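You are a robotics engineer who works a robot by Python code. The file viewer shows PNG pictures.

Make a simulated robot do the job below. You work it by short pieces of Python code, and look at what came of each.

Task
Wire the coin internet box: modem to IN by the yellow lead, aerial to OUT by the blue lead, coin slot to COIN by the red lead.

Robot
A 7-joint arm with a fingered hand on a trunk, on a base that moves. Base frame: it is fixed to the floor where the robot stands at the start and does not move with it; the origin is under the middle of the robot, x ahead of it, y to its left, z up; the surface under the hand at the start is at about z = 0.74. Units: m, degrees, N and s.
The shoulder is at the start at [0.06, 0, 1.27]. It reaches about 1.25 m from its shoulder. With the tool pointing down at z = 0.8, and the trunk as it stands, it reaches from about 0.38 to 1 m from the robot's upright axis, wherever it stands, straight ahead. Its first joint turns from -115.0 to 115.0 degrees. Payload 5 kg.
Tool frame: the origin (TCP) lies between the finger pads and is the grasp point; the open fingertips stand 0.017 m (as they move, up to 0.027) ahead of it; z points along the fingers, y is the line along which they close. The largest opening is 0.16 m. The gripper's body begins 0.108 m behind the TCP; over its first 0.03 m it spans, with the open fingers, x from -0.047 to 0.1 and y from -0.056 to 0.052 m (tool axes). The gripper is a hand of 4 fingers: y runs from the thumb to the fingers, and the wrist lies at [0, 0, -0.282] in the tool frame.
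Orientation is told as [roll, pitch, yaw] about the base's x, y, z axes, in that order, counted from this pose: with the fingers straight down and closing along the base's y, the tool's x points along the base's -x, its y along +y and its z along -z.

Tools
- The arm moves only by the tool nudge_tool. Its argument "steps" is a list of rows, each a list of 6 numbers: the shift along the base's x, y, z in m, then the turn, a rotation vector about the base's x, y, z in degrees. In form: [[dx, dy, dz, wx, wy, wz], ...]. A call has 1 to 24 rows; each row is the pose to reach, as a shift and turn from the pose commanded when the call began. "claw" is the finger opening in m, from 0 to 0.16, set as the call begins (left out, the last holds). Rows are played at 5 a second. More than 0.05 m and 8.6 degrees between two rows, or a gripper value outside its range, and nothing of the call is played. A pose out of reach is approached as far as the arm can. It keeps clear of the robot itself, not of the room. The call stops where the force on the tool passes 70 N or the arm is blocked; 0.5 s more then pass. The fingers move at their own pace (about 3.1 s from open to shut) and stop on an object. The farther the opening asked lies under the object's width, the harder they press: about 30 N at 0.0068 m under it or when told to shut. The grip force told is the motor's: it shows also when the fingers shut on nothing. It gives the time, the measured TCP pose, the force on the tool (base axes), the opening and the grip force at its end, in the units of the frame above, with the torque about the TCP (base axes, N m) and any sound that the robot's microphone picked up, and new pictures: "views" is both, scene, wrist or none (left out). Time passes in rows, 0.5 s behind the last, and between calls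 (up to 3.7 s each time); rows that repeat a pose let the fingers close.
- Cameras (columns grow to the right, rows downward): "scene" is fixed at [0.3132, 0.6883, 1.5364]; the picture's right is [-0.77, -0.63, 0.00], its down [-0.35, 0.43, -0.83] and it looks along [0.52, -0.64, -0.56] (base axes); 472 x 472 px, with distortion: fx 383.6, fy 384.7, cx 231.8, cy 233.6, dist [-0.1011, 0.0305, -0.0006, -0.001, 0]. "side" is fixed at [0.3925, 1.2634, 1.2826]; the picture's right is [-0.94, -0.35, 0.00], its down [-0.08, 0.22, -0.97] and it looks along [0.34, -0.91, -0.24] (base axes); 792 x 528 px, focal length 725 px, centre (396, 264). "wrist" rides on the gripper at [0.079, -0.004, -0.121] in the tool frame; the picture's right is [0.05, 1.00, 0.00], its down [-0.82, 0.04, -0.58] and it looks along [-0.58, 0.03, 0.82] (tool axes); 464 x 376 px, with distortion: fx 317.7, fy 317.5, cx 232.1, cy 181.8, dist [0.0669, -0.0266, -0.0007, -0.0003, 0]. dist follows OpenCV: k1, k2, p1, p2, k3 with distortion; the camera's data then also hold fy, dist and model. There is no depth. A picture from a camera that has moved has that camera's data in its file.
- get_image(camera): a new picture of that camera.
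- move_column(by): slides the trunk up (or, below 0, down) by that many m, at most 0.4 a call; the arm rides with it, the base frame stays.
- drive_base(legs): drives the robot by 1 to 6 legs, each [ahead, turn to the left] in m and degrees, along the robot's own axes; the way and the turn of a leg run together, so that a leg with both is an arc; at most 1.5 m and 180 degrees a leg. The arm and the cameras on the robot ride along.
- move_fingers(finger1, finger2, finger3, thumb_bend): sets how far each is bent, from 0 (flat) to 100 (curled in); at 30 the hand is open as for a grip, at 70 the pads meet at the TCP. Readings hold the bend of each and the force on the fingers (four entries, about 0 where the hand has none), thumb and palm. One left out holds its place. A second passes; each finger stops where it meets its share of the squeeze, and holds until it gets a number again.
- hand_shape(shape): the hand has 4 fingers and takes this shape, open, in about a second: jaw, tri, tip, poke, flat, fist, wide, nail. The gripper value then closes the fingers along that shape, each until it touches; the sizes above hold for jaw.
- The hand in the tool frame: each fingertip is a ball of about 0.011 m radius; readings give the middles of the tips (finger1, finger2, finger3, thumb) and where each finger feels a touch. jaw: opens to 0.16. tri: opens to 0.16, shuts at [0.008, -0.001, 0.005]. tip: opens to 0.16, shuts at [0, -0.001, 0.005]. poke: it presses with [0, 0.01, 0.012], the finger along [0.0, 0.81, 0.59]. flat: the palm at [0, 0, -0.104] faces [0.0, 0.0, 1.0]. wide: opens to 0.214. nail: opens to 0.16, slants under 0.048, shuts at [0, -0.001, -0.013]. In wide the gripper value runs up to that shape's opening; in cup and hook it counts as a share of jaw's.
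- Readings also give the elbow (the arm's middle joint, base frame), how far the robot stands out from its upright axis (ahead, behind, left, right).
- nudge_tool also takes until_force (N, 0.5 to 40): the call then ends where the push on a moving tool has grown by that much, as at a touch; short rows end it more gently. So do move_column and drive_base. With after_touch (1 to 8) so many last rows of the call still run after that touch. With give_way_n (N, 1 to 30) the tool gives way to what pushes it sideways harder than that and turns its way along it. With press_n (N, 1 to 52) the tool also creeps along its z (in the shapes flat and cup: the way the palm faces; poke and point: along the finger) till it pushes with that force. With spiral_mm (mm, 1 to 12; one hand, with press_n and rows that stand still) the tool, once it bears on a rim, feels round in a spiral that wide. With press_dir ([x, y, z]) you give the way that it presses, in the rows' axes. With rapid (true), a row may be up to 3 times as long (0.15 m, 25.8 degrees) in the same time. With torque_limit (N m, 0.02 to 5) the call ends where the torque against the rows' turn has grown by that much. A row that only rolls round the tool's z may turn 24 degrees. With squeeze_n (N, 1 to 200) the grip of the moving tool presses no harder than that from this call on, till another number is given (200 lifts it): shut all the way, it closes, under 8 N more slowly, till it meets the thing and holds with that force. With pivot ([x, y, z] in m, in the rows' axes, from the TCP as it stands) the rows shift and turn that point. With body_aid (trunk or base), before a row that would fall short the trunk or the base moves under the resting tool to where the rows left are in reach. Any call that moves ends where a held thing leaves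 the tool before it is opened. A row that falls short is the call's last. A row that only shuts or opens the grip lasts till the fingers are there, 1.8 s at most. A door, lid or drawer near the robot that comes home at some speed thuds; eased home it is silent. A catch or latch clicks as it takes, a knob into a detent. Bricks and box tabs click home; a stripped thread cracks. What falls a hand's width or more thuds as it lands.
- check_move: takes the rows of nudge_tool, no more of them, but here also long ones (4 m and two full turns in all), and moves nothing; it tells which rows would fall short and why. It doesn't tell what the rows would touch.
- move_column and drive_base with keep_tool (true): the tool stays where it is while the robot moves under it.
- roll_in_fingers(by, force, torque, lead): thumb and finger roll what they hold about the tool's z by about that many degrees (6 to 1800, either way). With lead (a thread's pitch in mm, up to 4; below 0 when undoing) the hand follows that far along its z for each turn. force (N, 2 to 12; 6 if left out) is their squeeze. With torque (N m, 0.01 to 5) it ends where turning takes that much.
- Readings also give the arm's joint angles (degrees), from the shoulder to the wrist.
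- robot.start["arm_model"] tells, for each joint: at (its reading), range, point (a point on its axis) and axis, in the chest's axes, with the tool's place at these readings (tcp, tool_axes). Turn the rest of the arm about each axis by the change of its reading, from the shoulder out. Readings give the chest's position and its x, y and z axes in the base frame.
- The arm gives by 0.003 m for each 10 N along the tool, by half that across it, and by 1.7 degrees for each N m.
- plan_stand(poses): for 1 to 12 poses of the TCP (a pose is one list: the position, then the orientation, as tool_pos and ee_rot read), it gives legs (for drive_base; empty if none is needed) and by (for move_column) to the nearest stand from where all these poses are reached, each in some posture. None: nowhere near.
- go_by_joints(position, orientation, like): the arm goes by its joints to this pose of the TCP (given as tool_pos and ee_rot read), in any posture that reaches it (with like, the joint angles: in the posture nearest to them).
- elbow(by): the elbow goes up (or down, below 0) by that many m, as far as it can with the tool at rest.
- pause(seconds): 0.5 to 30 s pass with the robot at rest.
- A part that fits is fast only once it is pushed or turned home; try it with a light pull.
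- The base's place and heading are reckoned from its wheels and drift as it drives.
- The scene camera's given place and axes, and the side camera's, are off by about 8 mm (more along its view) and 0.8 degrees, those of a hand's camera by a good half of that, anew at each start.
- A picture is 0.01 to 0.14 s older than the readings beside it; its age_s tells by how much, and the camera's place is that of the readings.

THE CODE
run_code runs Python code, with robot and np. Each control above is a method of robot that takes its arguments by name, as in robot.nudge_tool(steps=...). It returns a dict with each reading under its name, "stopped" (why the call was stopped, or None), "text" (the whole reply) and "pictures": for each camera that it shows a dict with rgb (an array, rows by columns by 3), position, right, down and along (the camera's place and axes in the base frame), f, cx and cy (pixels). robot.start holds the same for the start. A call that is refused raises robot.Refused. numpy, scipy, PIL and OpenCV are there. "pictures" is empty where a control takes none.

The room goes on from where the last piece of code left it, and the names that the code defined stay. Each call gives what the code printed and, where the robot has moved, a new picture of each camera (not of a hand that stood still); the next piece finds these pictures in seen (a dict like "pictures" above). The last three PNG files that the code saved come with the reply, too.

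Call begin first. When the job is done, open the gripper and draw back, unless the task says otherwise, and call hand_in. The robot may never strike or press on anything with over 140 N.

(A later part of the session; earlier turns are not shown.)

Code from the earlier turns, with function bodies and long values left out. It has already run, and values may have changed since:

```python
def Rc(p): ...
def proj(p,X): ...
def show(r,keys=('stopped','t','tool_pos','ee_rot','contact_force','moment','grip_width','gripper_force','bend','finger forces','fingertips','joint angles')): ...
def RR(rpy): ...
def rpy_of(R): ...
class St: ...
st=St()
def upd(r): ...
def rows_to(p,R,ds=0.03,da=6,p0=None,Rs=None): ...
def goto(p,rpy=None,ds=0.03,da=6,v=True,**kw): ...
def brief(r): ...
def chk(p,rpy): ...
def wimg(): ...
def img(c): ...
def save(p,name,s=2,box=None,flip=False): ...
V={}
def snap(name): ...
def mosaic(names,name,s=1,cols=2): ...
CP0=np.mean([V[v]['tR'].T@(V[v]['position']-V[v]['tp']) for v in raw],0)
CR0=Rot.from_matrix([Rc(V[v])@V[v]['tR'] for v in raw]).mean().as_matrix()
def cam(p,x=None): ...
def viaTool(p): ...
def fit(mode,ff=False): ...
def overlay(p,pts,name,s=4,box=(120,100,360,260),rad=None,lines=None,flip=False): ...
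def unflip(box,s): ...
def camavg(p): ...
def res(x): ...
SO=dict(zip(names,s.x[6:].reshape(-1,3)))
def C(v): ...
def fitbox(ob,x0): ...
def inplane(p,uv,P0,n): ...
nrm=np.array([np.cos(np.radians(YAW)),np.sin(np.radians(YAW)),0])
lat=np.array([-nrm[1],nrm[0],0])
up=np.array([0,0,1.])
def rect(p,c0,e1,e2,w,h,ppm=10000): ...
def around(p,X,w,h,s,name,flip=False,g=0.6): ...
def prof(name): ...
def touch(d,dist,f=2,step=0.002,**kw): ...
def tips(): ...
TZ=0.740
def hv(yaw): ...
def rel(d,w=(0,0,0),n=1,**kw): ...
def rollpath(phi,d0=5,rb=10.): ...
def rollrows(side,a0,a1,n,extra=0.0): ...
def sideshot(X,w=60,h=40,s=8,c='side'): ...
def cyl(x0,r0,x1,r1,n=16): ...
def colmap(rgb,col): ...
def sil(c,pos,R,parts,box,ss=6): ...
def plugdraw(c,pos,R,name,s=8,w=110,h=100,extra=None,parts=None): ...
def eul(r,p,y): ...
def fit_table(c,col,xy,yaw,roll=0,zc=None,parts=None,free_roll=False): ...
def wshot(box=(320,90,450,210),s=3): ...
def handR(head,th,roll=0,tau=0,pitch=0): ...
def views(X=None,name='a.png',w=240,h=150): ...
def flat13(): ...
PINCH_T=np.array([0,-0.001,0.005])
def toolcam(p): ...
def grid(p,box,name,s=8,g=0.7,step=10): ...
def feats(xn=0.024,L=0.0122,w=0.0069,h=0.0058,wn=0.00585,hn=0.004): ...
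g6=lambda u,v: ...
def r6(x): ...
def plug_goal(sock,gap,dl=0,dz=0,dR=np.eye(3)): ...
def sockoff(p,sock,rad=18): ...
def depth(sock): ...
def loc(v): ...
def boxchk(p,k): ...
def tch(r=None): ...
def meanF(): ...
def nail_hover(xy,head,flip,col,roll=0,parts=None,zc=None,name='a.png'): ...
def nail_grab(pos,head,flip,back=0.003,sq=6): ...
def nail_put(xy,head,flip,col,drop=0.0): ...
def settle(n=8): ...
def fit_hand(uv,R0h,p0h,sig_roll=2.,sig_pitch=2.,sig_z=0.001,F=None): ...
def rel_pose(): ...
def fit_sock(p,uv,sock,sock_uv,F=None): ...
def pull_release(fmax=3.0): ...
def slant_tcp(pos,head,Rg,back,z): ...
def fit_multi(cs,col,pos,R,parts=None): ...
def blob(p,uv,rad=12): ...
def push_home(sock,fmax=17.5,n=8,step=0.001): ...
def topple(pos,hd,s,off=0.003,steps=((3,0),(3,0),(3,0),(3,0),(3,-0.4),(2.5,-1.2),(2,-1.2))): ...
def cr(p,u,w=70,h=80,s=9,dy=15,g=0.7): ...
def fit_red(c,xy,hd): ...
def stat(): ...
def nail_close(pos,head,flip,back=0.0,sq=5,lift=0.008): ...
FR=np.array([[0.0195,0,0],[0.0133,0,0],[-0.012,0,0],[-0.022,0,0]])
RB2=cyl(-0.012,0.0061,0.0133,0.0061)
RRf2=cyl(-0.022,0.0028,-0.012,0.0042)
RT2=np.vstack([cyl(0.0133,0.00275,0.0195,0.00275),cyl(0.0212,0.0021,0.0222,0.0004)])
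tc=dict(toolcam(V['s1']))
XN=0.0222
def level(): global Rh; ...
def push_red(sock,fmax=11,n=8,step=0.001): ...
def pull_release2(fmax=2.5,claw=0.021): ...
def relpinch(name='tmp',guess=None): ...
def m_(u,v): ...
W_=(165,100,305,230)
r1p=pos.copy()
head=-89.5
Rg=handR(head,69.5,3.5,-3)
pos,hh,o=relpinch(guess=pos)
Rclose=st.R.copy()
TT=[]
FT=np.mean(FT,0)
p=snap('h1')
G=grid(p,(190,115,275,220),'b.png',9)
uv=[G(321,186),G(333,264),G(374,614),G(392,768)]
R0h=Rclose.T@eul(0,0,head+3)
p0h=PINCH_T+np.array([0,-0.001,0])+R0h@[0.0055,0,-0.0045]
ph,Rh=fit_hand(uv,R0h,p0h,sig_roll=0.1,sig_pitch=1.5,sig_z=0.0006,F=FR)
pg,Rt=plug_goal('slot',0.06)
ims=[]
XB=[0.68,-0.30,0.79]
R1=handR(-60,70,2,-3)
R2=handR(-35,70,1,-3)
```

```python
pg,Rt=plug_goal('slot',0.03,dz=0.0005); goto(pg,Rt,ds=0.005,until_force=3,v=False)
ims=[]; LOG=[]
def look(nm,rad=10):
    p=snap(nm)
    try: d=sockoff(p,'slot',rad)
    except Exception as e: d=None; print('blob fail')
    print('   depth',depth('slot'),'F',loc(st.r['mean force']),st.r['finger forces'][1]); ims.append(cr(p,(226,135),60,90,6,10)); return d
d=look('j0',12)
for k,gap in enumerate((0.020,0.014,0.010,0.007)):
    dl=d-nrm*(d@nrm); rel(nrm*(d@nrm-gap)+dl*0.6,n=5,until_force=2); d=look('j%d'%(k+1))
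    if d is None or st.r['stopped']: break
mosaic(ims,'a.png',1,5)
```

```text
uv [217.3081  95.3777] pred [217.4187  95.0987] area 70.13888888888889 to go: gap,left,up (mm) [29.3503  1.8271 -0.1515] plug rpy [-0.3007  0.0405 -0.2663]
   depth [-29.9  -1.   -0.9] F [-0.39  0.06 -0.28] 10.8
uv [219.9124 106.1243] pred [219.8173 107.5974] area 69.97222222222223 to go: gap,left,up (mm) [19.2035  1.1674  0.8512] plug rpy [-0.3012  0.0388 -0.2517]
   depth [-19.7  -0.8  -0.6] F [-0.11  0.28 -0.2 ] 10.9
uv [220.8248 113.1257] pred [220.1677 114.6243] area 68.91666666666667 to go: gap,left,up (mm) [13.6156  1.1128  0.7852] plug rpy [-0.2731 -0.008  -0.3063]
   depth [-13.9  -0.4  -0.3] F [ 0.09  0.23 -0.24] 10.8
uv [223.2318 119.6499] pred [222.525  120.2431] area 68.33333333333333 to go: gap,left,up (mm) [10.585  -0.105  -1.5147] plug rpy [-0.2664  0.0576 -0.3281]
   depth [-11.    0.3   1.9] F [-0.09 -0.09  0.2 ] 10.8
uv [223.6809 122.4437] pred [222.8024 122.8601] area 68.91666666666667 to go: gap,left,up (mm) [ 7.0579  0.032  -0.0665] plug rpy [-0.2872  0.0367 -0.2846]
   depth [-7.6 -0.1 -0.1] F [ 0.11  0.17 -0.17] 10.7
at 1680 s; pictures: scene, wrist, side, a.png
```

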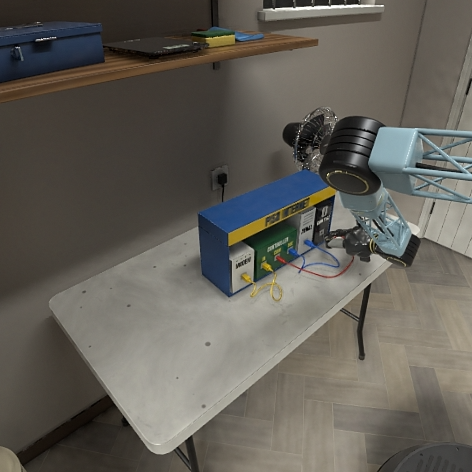

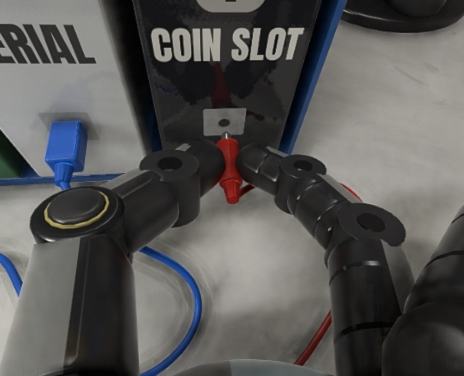

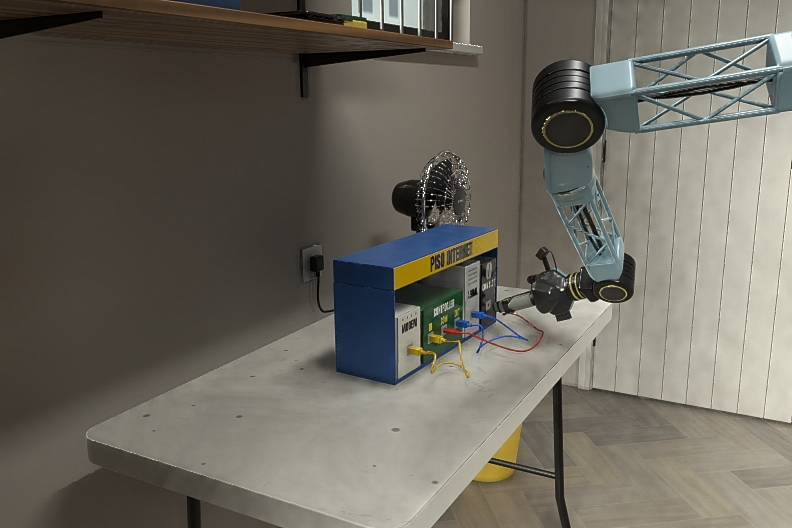

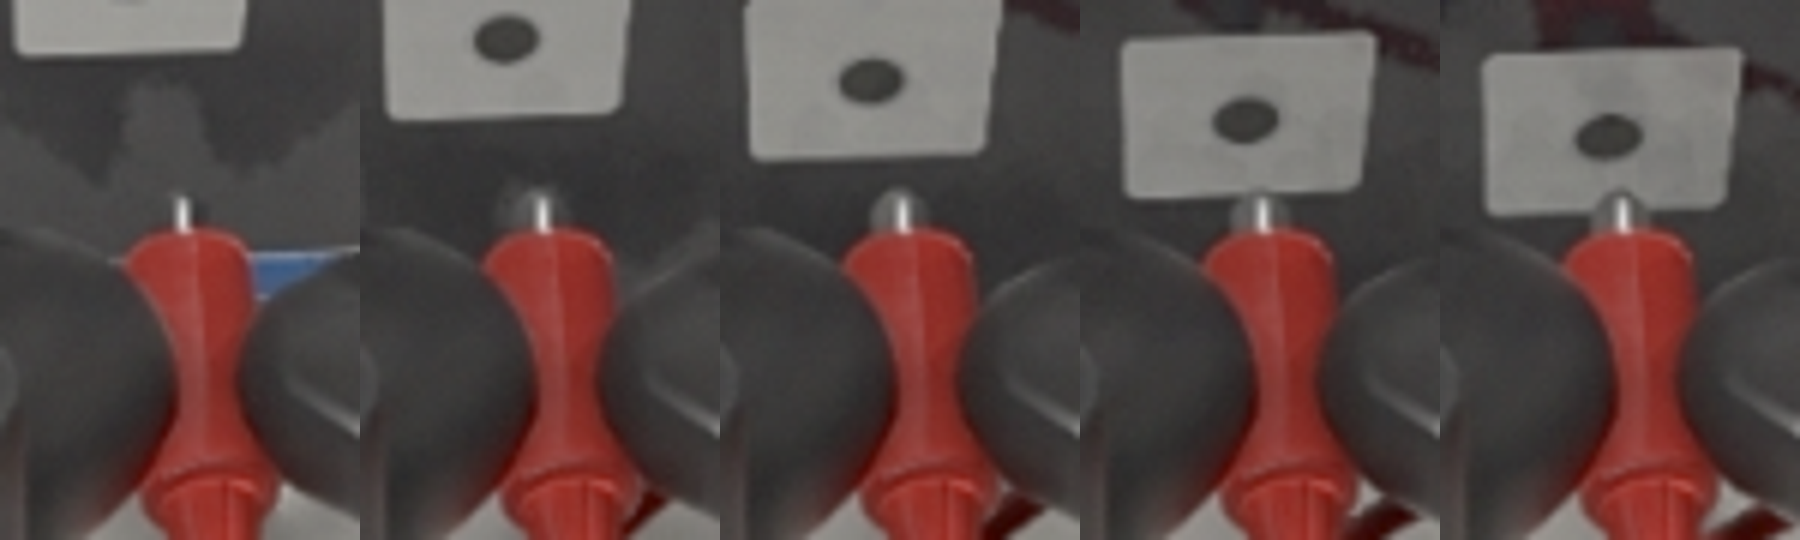

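```python
ims=[]
for k in range(4):
    dl=(d-nrm*(d@nrm))*0.5 if d is not None else 0
    rel(nrm*0.0012+dl,n=2); d=look('k%d'%k,7)
    if loc(st.r['mean force'])[0]<-0.7: break
mosaic(ims,'a.png',1,5)
```

```text
uv [222.6989 123.3749] pred [223.3349 123.6431] area 70.88888888888889 to go: gap,left,up (mm) [5.8274 0.7404 0.5296] plug rpy [-0.2207  0.0146 -0.2635]
   depth [-5.8  0.5 -0.8] F [ 0.28 -0.09 -0.09] 10.7
uv [224.2809 124.0377] pred [223.7136 124.4557] area 69.83333333333333 to go: gap,left,up (mm) [ 5.2116 -0.1088  0.5976] plug rpy [-0.2595  0.0607 -0.2643]
   depth [-5.  -0.  -0.6] F [0.08 0.18 0.01] 10.8
uv [224.4883 126.4077] pred [223.2906 127.9019] area 67.94444444444444 to go: gap,left,up (mm) [ 3.2835 -0.0391  0.7473] plug rpy [-0.2572 -0.007  -0.3127]
   depth [-3.5 -0.1 -0. ] F [ 0.1  -0.25  0.49] 10.8
uv [225.0586 130.4291] pred [226.0456 130.5298] area 82.88888888888889 to go: gap,left,up (mm) [ 1.8319 -0.2985 -1.0291] plug rpy [-0.2221  0.0217 -0.3014]
   depth [-2.1  0.5  0.8] F [ 0.09  0.09 -0.05] 10.8
at 1685 s; pictures: scene, wrist, side, a.png
```

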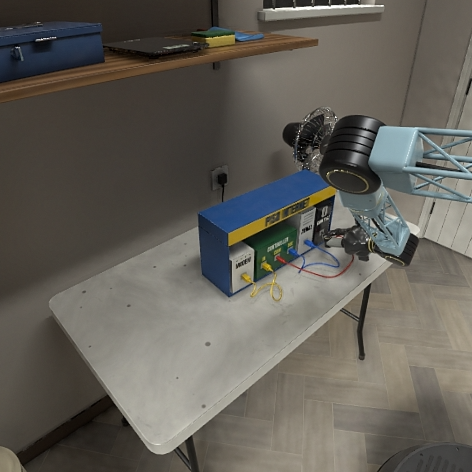

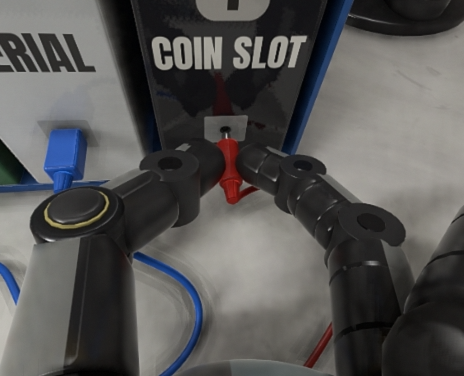

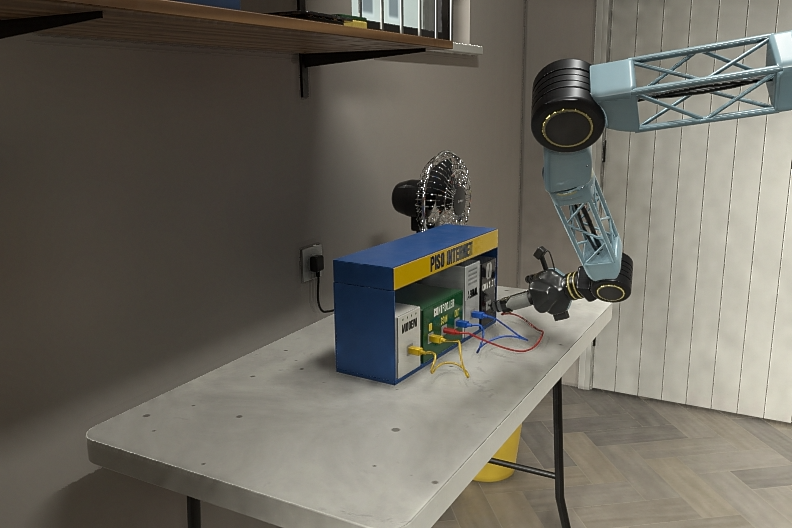

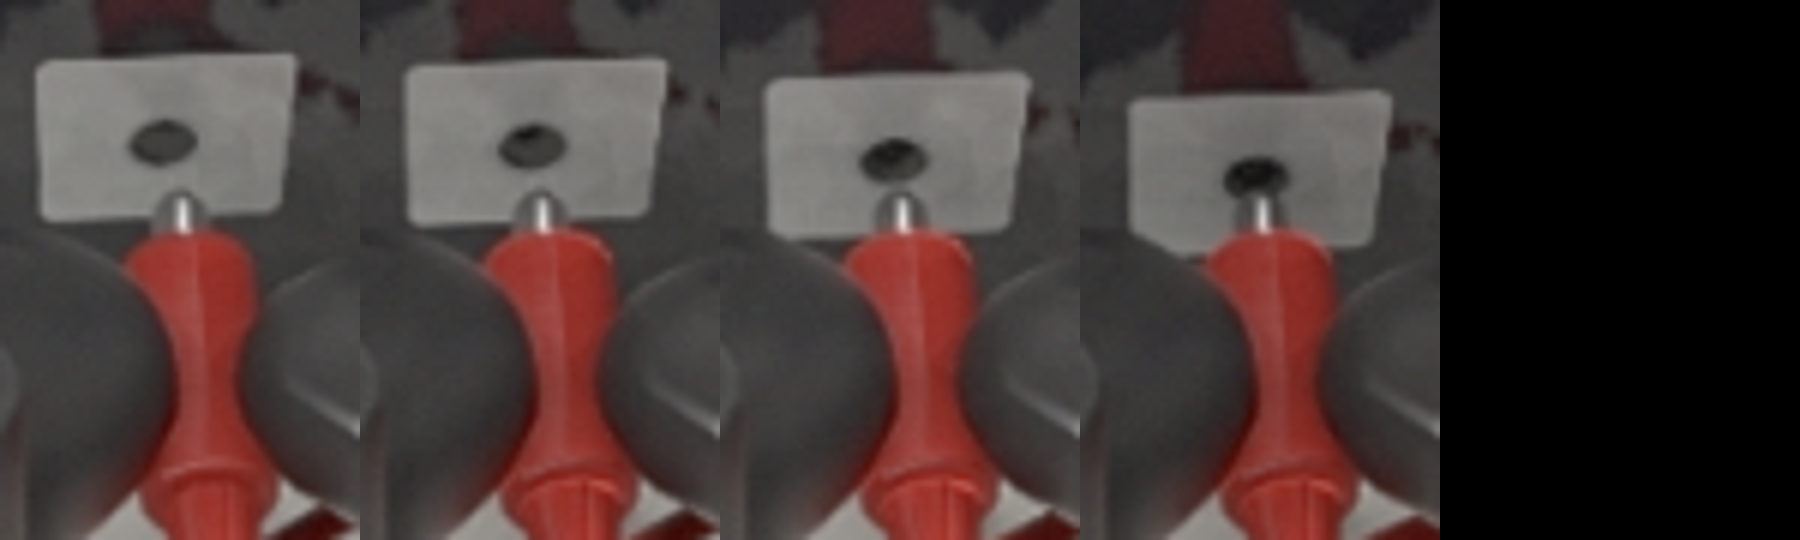

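```python
ims=[]
def step(dv):
    r=rel(dv); h=[l for l in tch() if 'heard' in l]; f=meanF(); h+=[l for l in tch() if 'heard' in l]
    p=wimg(); ims.append(cr(p,(226,135),60,90,5,10)); print(depth('slot'),f,h,st.r['finger forces'][1],st.r['finger forces'][4]); return f,h
for k in range(8):
    f,h=step(nrm*0.0006-(up*0.0004 if k==0 else 0))
    if np.linalg.norm(f)>0.8: break
mosaic(ims,'a.png',1,4)
```

```text
[-2.2  0.4  0.7] [ 0.17  0.16 -0.1 ] [] 10.8 10.7
[-1.8  1.4 -0.7] [ 0.54  0.41 -0.07] [] 10.8 10.7
[-0.6  0.4  0.4] [ 0.1   0.27 -0.16] [] 10.8 10.7
[-0.6  0.4  0.4] [ 0.24  0.06 -0.03] [] 10.8 10.7
[0.5 3.1 1.1] [-0.11  0.23 -0.04] [] 10.9 10.6
[ 0.5  1.  -0.2] [-1.64 -0.03  0.61] [] 11.1 11.1
at 1691 s; pictures: scene, wrist, side, a.png
```

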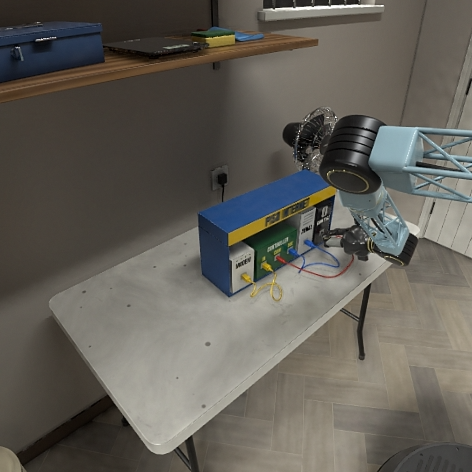

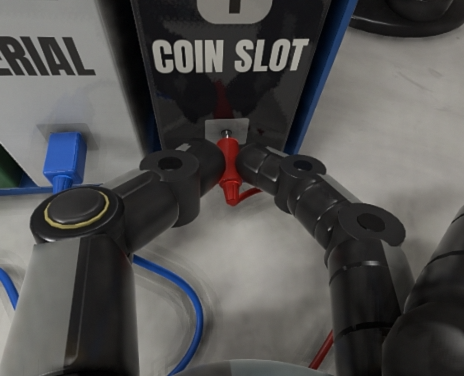

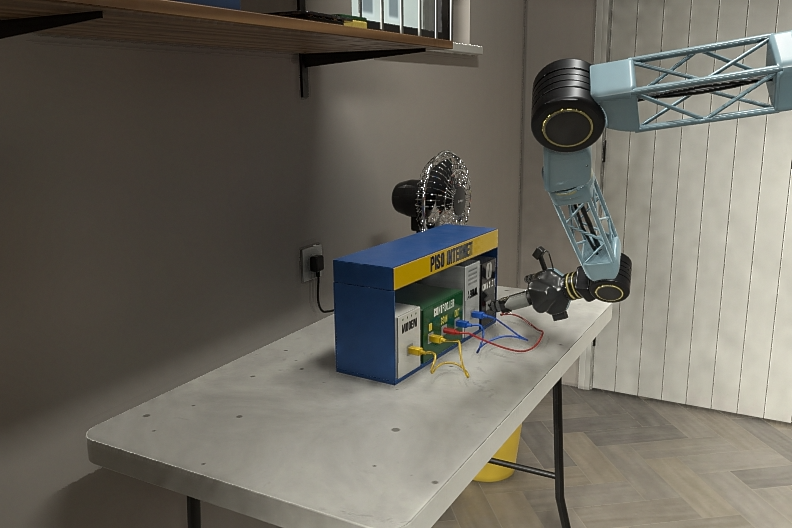

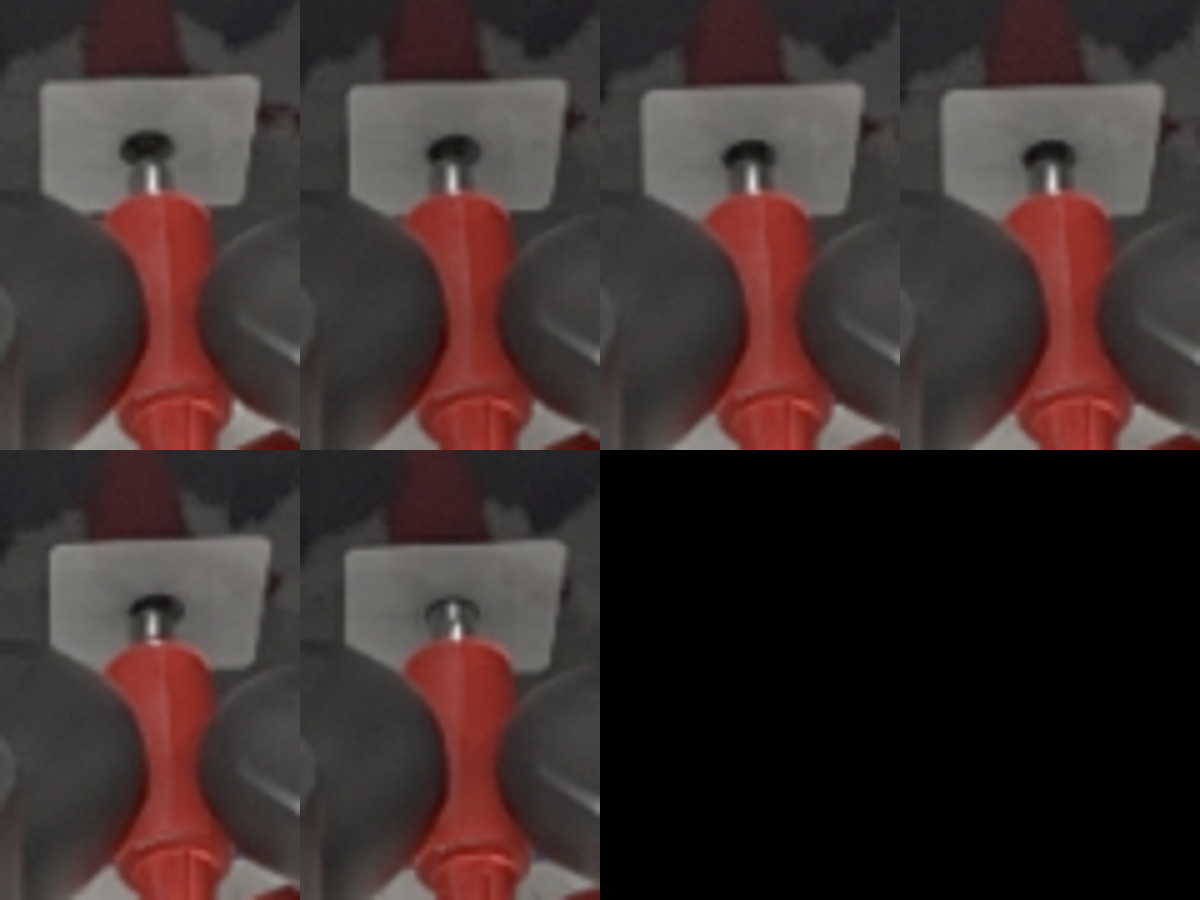

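```python
p=wimg(); big=[cr(p,(226,130),40,40,14,0)]
ims=[]
f,h=step(up*0.0006); big.append(cr(wimg(),(226,130),40,40,14,0))
mosaic(big,'a.png',1,2)
```

```text
[0.4 1.5 1.8] [-0.43 -0.03  0.15] [] 10.8 10.9
at 1692 s; pictures: scene, wrist, side, a.png
```

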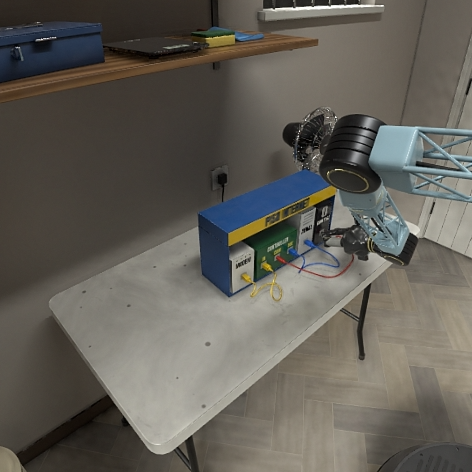

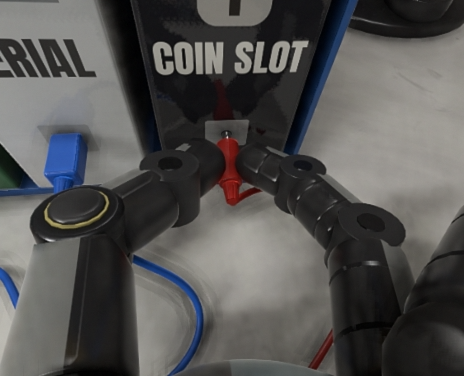

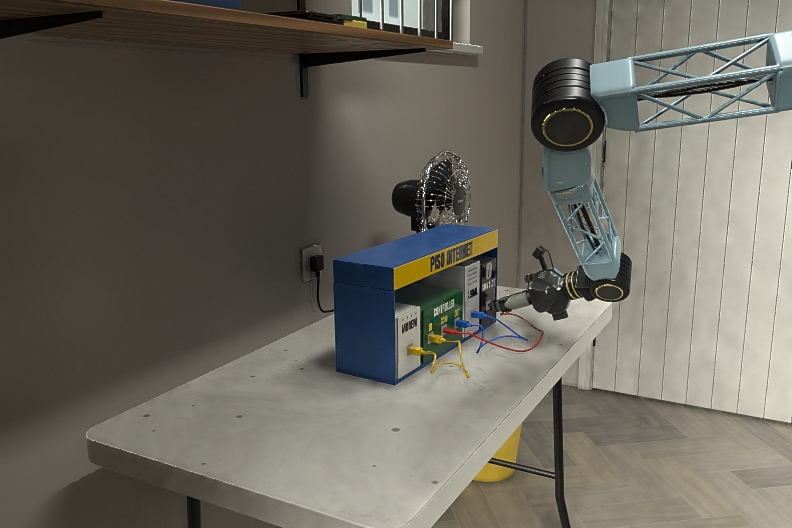

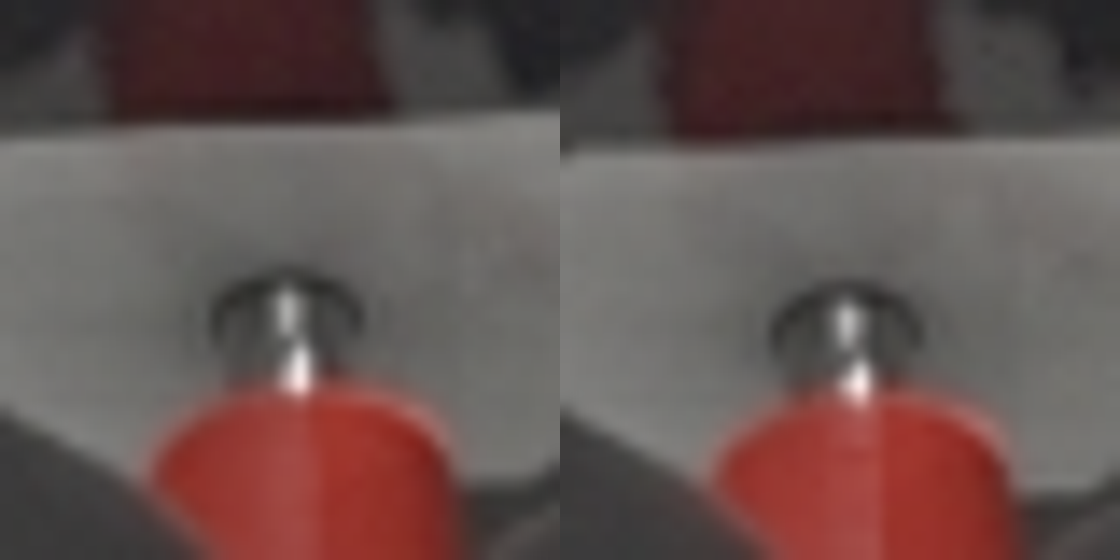

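```python
p=snap('k5'); big=[]
for k in ('i2','i3','i4','k5'):
    q=V[k]; print(k,q['r']['t'],q['tp'].round(4),loc(q['r']['mean force']),q['r']['ee_rot'], 'rel sock',loc((q['tp']-SO['coin' if k[0]=='i' else 'slot'])*1000))
    big.append(cr(q,(227,137),56,60,10,0))
mosaic(big,'a.png',1,2)
```

```text
i2 1202.9 [ 0.7803 -0.1325  0.8068] [-0.26  0.17 -0.01] [0.1, 70.6, 165.1] rel sock [-35.45  -1.09   7.72]
i3 1207.5 [ 0.7869 -0.133   0.8082] [-0.59  0.09  0.03] [0.2, 70.6, 165.1] rel sock [-28.88  -0.29   9.12]
i4 1215.5 [ 0.789  -0.134   0.8065] [-4.33 -0.36  0.83] [0.2, 70.6, 165.1] rel sock [-26.62  -0.86   7.42]
k5 1692.0 [ 0.7423 -0.3441  0.8081] [-0.13  0.5  -0.1 ] [0.7, 68.3, 162.5] rel sock [-30.63   1.39   8.06]
at 1692 s; pictures: scene, wrist, side, a.png
```

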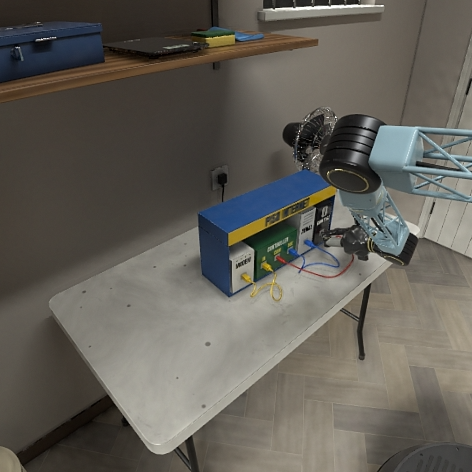

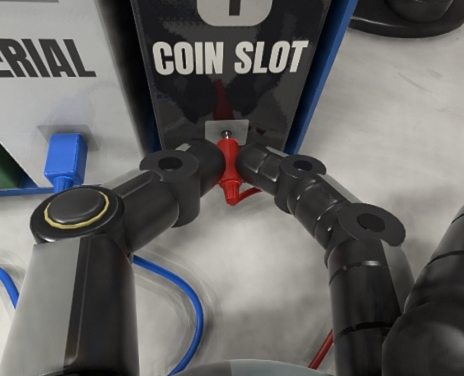

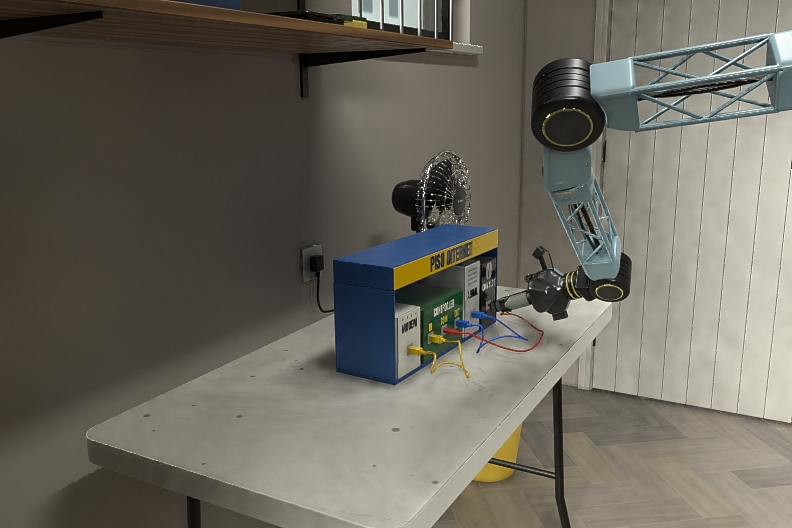

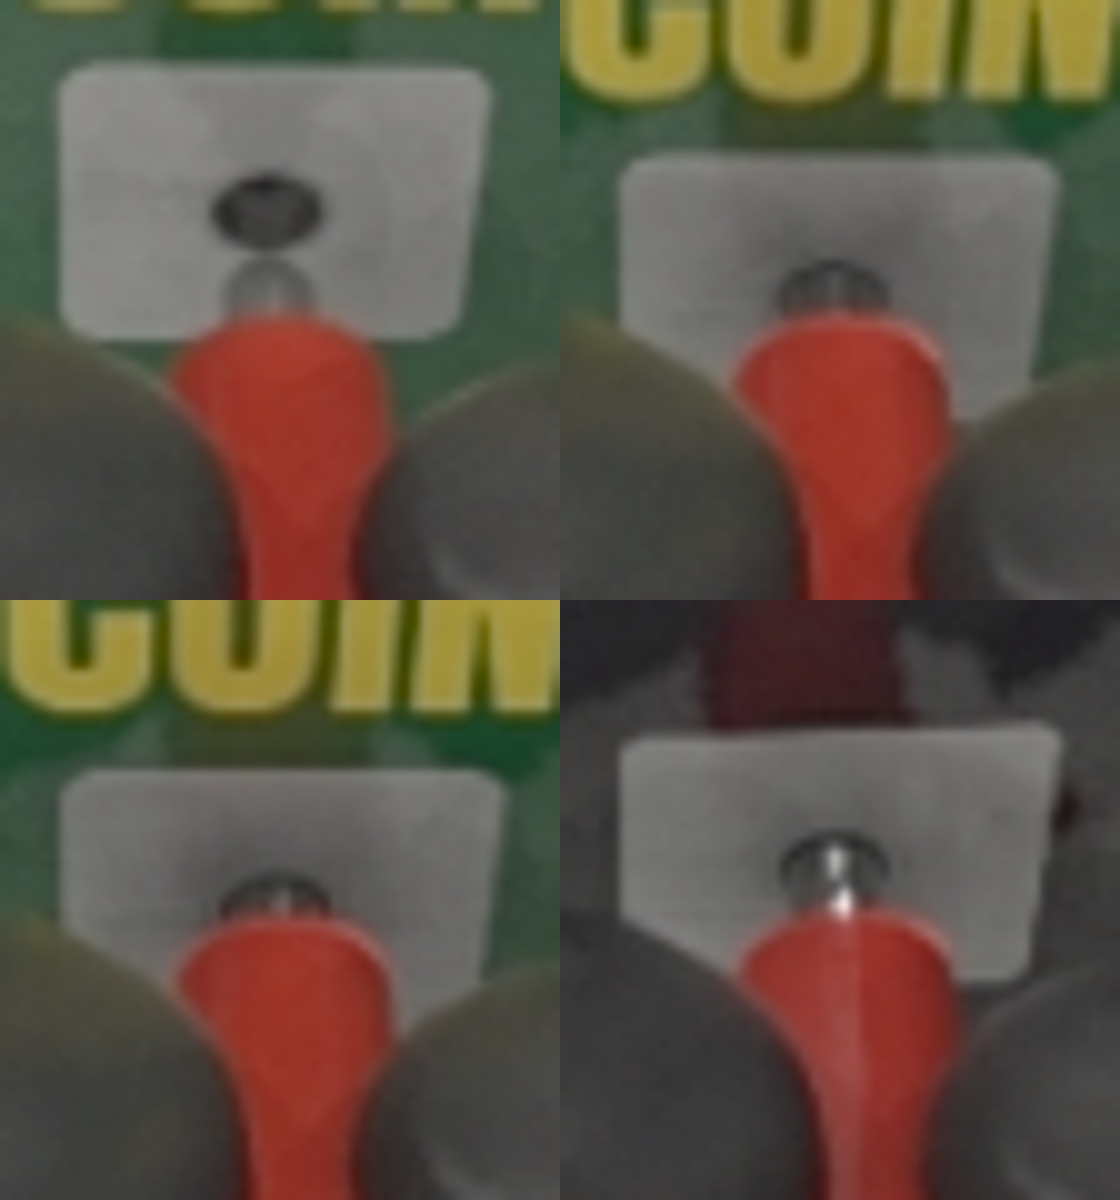

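```python
def cross(a,lv,rising=True):
    a=np.asarray(a,float); s=(a>lv) if rising else (a<lv); i=int(np.argmax(s))
    return i-1+(lv-a[i-1])/(a[i]-a[i-1])
def meas(p):
    f=p['rgb'].astype(float); g=f[...,1]; red=f[...,0]-f[...,1]
    col=g[95:140,211:217].mean(1); i0=95+int(np.argmax(np.diff(col)))
    lo,hi=np.median(g[i0-5:i0-2,210:240]),np.median(g[i0+3:i0+6,210:240]); lv=(lo+hi)/2
    us=np.r_[210:217,236:242]; vs=[i0-5+cross(g[i0-5:i0+6,u],lv) for u in us]; vt=np.polyval(np.polyfit(us,vs,1),226)
    rows=range(i0+3,i0+9); ul=np.mean([196+cross(g[v,196:215],lv) for v in rows]); ur=np.mean([232+cross(g[v,232:258],lv,False) for v in rows])
    pr=red[132:146,226:230].mean(1); vr=132+cross(pr,(pr[-3:].mean()+pr[:3].mean())/2)
    v=int(vr)+7; q=red[v:v+2,226:245].mean(0); urr=226+cross(q,q[:4].mean()/2,False)
    return np.array([(ul+ur)/2,vt,ur-ul,urr,vr])
for k,uv in [('j3',(223.23,119.65)),('j4',(223.68,122.44)),('k0',(222.70,123.37)),('k1',(224.28,124.04)),('k2',(224.49,126.41)),('k3',None),('k5',None)]:
    m=meas(V[k]); print(k,m.round(2),None if uv is None else (np.array(uv)-m[:2]).round(2))
ims=[]; step(-nrm*0.0025-lat*0.0004+up*0.0004); p=snap('k6'); print(meas(p).round(2)); mosaic([cr(p,(226,135),60,90,8,10)],'a.png',1,1)
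```

```text
j3 [223.43 105.29  42.47 237.23 137.72] [-0.2  14.36]
j4 [223.88 107.95  43.16 237.15 137.75] [-0.2  14.49]
k0 [222.9  108.83  43.36 237.4  138.15] [-0.2  14.54]
k1 [224.5  109.73  43.73 237.12 137.73] [-0.22 14.31]
k2 [224.65 111.86  44.07 237.12 137.71] [-0.16 14.55]
k3 [225.23 115.06  43.91 237.13 137.74] None
k5 [226.2  119.21  44.03 237.12 137.52] None
[-1.6  0.1  3.1] [-0.21 -0.06 -0.3 ] [] 10.5 10.8
[224.12 117.62  43.63 237.08 137.79]
at 1694 s; pictures: scene, wrist, side, a.png
```

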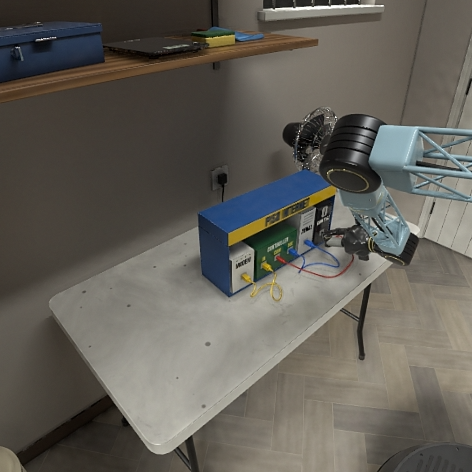

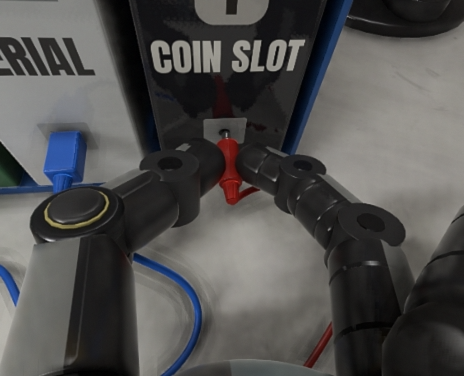

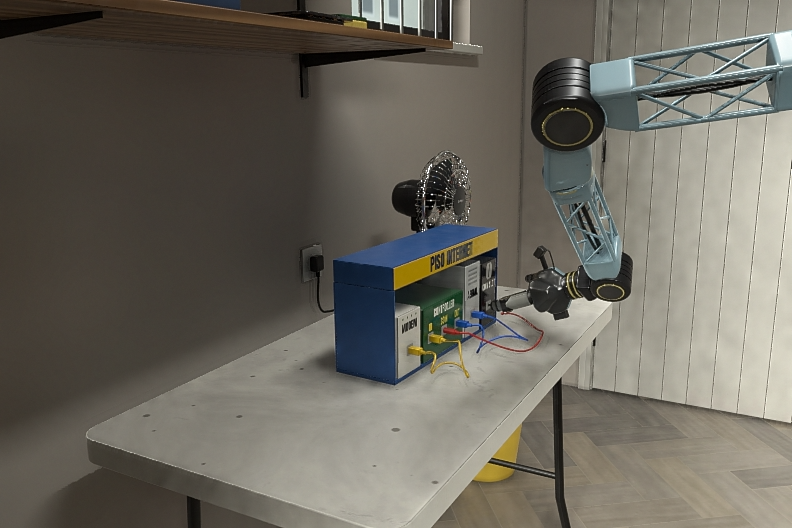

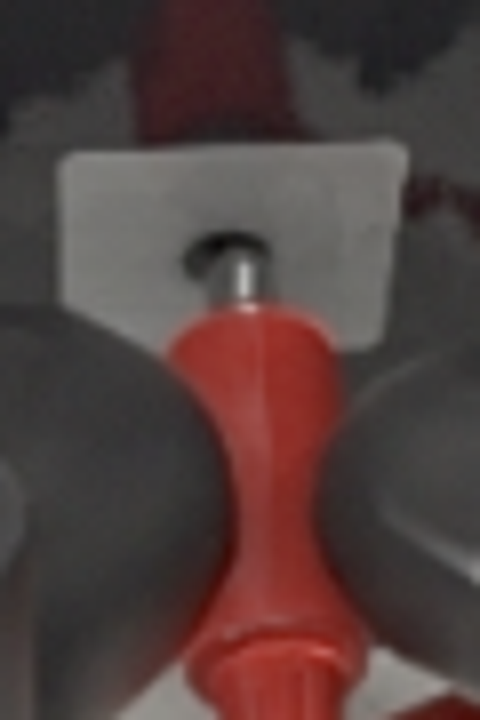

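```python
def est(p):
    m=meas(p); uv=m[:2]+[-0.2,14.55]; c=C(p); X=inplane(c,uv,SO['slot'],nrm)
    Rt_=Rc(camavg(p)).T@CR0; pt=camavg(p)['position']-Rt_@CP0
    nose=pt+Rt_@(ph+Rh[:,0]*XN); d=X-nose
    return np.round(np.array([d@nrm,d@lat,d[2]])*1000,2),m
for k in ('j4','k0','k1','k2','k3','k5','k6'): print(k,est(V[k])[0],loc((V[k]['tp']-SO['slot'])*1000))
print('nose px',proj(tc,ph+Rh[:,0]*XN),'dome',proj(tc,ph+Rh[:,0]*0.0195))
def step2(dv,s=5):
    r=rel(dv); h=[l for l in tch() if 'heard' in l]; f=meanF(); h+=[l for l in tch() if 'heard' in l]
    p=snap('tmp'); f=(f+loc(st.r['mean force']))/2; ims.append(cr(p,(226,135),60,90,s,10))
    try: e,m=est(p)
    except Exception: e,m=np.zeros(3),np.zeros(5)
    print('depth',depth('slot'),'togo',e,'F',f.round(2),h,'rim',m[3:].round(1),st.r['finger forces'][1]); return f,h,e
ims=[]; e=est(V['k6'])[0]
for k in range(3):
    f,h,e=step2((lat*e[1]+up*(e[2]+0.6))*0.0006)
    if abs(e[1])<0.4 and -1.1<e[2]<-0.2: break
mosaic(ims,'a.png',1,4)
```

```text
j4 [ 7.06  0.03 -0.11] [-38.68  -0.21   6.16]
k0 [5.83 0.74 0.52] [-36.85   0.35   5.46]
k1 [ 5.21 -0.13  0.39] [-36.05  -0.1    5.66]
k2 [ 3.28 -0.02  0.74] [-34.6   -0.21   6.26]
k3 [ 1.83 -0.25 -0.33] [-33.18   0.37   7.06]
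k5 [-0.25 -0.66 -1.52] [-30.63   1.39   8.06]
k6 [ 1.5   0.34 -2.11] [-32.69  -0.04   9.26]
nose px [[224.9263 131.6867]] dome [[225.3686 135.3506]]
depth [-1.1  1.3  0.3] togo [0.79 0.37 0.13] F [ 0.04  0.08 -0.16] [] rim [237.1 137.8] 10.5
depth [-1.7  1.5  0.9] togo [ 1.44 -1.2  -1.41] F [ 0.11  0.03 -0.26] [] rim [237.  137.8] 10.6
depth [-2.   0.3  1.8] togo [ 1.81 -0.29 -1.12] F [-0.08  0.   -0.08] [] rim [237.1 137.8] 10.5
at 1698 s; pictures: scene, wrist, side, a.png
```

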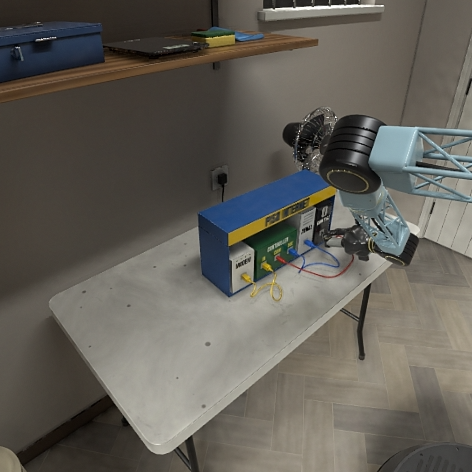

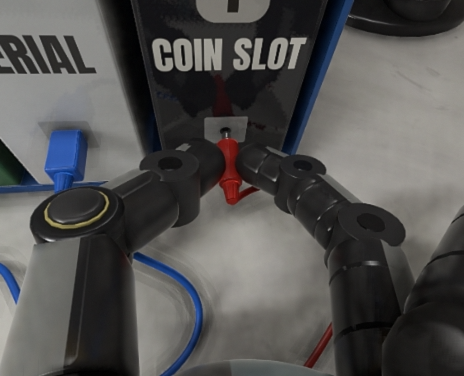

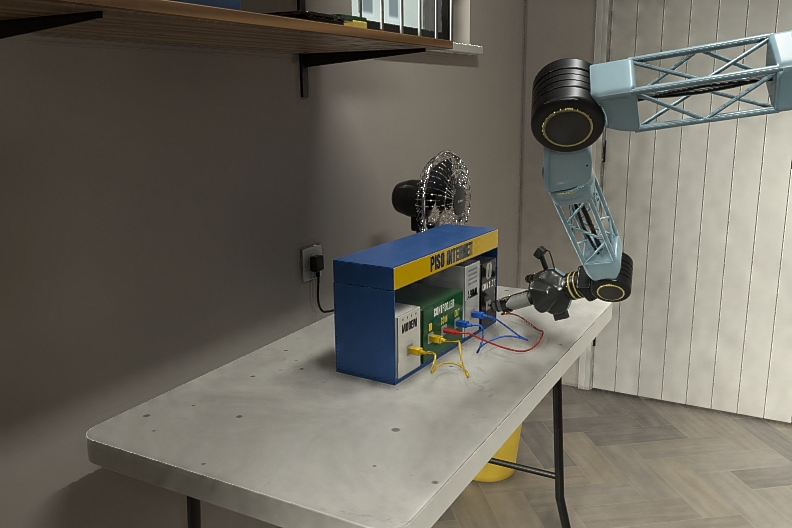

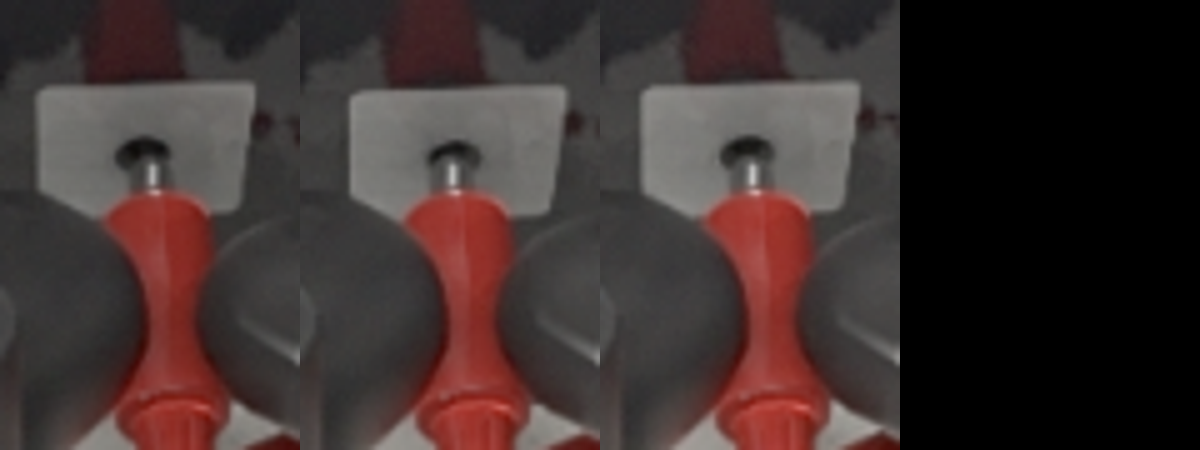

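```python
ims=[]
for k in range(8):
    f,h,e=step2(nrm*0.0007+(lat*e[1]+up*(e[2]+1.2))*0.00025)
    if np.linalg.norm(f)>1.3: break
mosaic(ims,'a.png',1,4)
```

```text
depth [-2.2  0.4  1.9] togo [ 1.56  0.05 -1.95] F [-0.04 -0.12 -0.1 ] [] rim [235.  132.2] 0.0
depth [0.9 0.2 0.5] togo [-0.04  0.14 -0.68] F [ 0.03  0.18 -0.2 ] [] rim [229.4 132.4] 0.0
depth [ 2.2 -0.4 -0.2] togo [-0.88  0.36 -0.4 ] F [ 0.   -0.28 -0.04] [] rim [231.8 133.7] 0.1
depth [ 1.6 -0.   0.6] togo [-2.06  0.14 -0.55] F [-0.16  0.18  0.1 ] [] rim [228.5 133.8] 0.0
depth [ 2.7 -0.8  0.6] togo [-2.81  0.27 -0.65] F [-0.02  0.16 -0.19] [] rim [232.2 135.8] 0.0
depth [ 2.6 -0.4  1.9] togo [-2.62  0.7  -1.82] F [-0.29  0.04  0.08] [] rim [225.8 140.5] 0.0
depth [3.  0.5 0.8] togo [-2.98  0.63 -1.41] F [0.08 0.07 0.01] [] rim [225.6 143.5] 0.0
depth [3.4 1.4 0.4] togo [-3.59 -0.28 -1.55] F [-0.24 -0.11 -0.12] [] rim [227.9 135.5] 0.0
at 1711 s; pictures: scene, wrist, side, a.png
```

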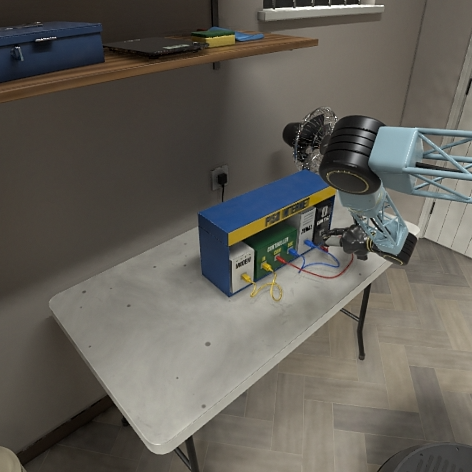

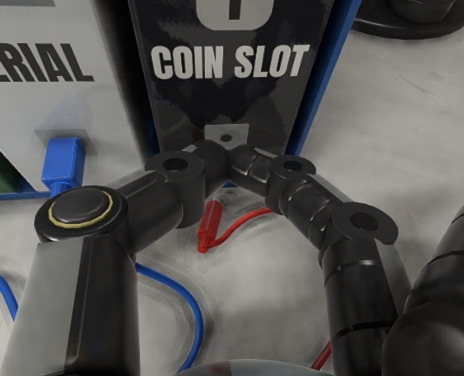

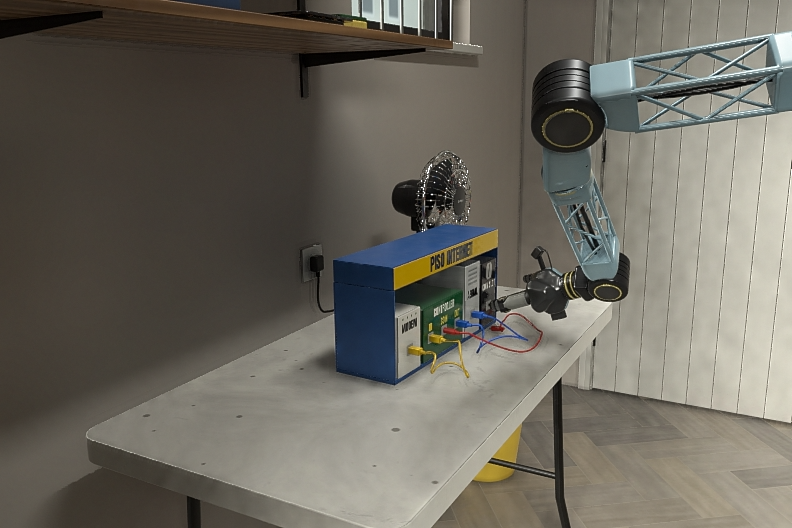

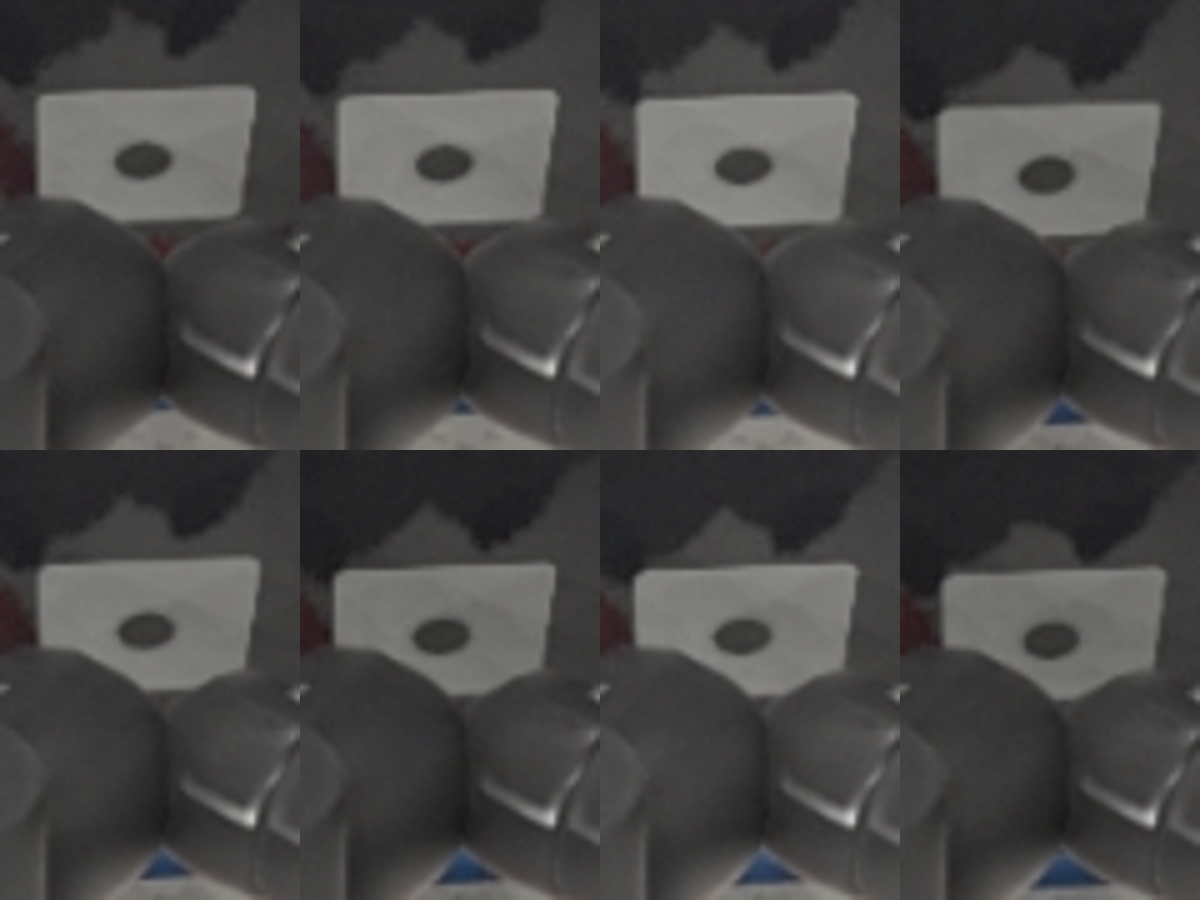

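```python
rel(-nrm*0.03+up*0.012,n=4)
upd(robot.nudge_tool(steps=[[0]*6]*4,claw=0.10))
rel(-nrm*0.035+up*0.03,n=4); stat()
p=snap('d2'); save(p,'a.png',3,(100,90,370,376))
goto([0.635,-0.40,0.92],None,ds=0.02,v=False)
goto([0.64,-0.42,0.90],[0,0,120],ds=0.02,da=6)
upd(robot.nudge_tool(steps=[[0]*6]*6,claw=0.16,squeeze_n=200))
upd(robot.move_fingers(finger1=0,finger2=0,finger3=0)); settle(); print(tips(),st.r['bend'])
p=snap('e1'); save(p,'b.png',2)
```

```text
1716.4 None [ 0.683 -0.332  0.85 ] 0.0989 [0.1, 0.0, 0.0, 0.0, 0.1, 0.1] ]
stopped: None | t: 1722.5 | tool_pos: [0.6427, -0.4192, 0.9016] | ee_rot: [-0.3, 0.2, 119.9] | contact_force: [-0.1, 0.3, 0.5] | grip_width: 0.0988 | gripper_force: 0.1 | joint angles: [58.2, 62.9, 32.6, 92.0, -48.1, 39.8, 148.5] | elbow: [0.3218, -0.381, 1.5159]
[[ 0.5496 -0.5077  0.9156]
 [ 0.5338 -0.482   0.9171]
 [ 0.5196 -0.4555  0.9159]
 [ 0.723  -0.3729  0.8965]] [0.0, 0.0, 0.0, 22.0]
at 1728 s; pictures: scene, wrist, side, a.png, b.png
```

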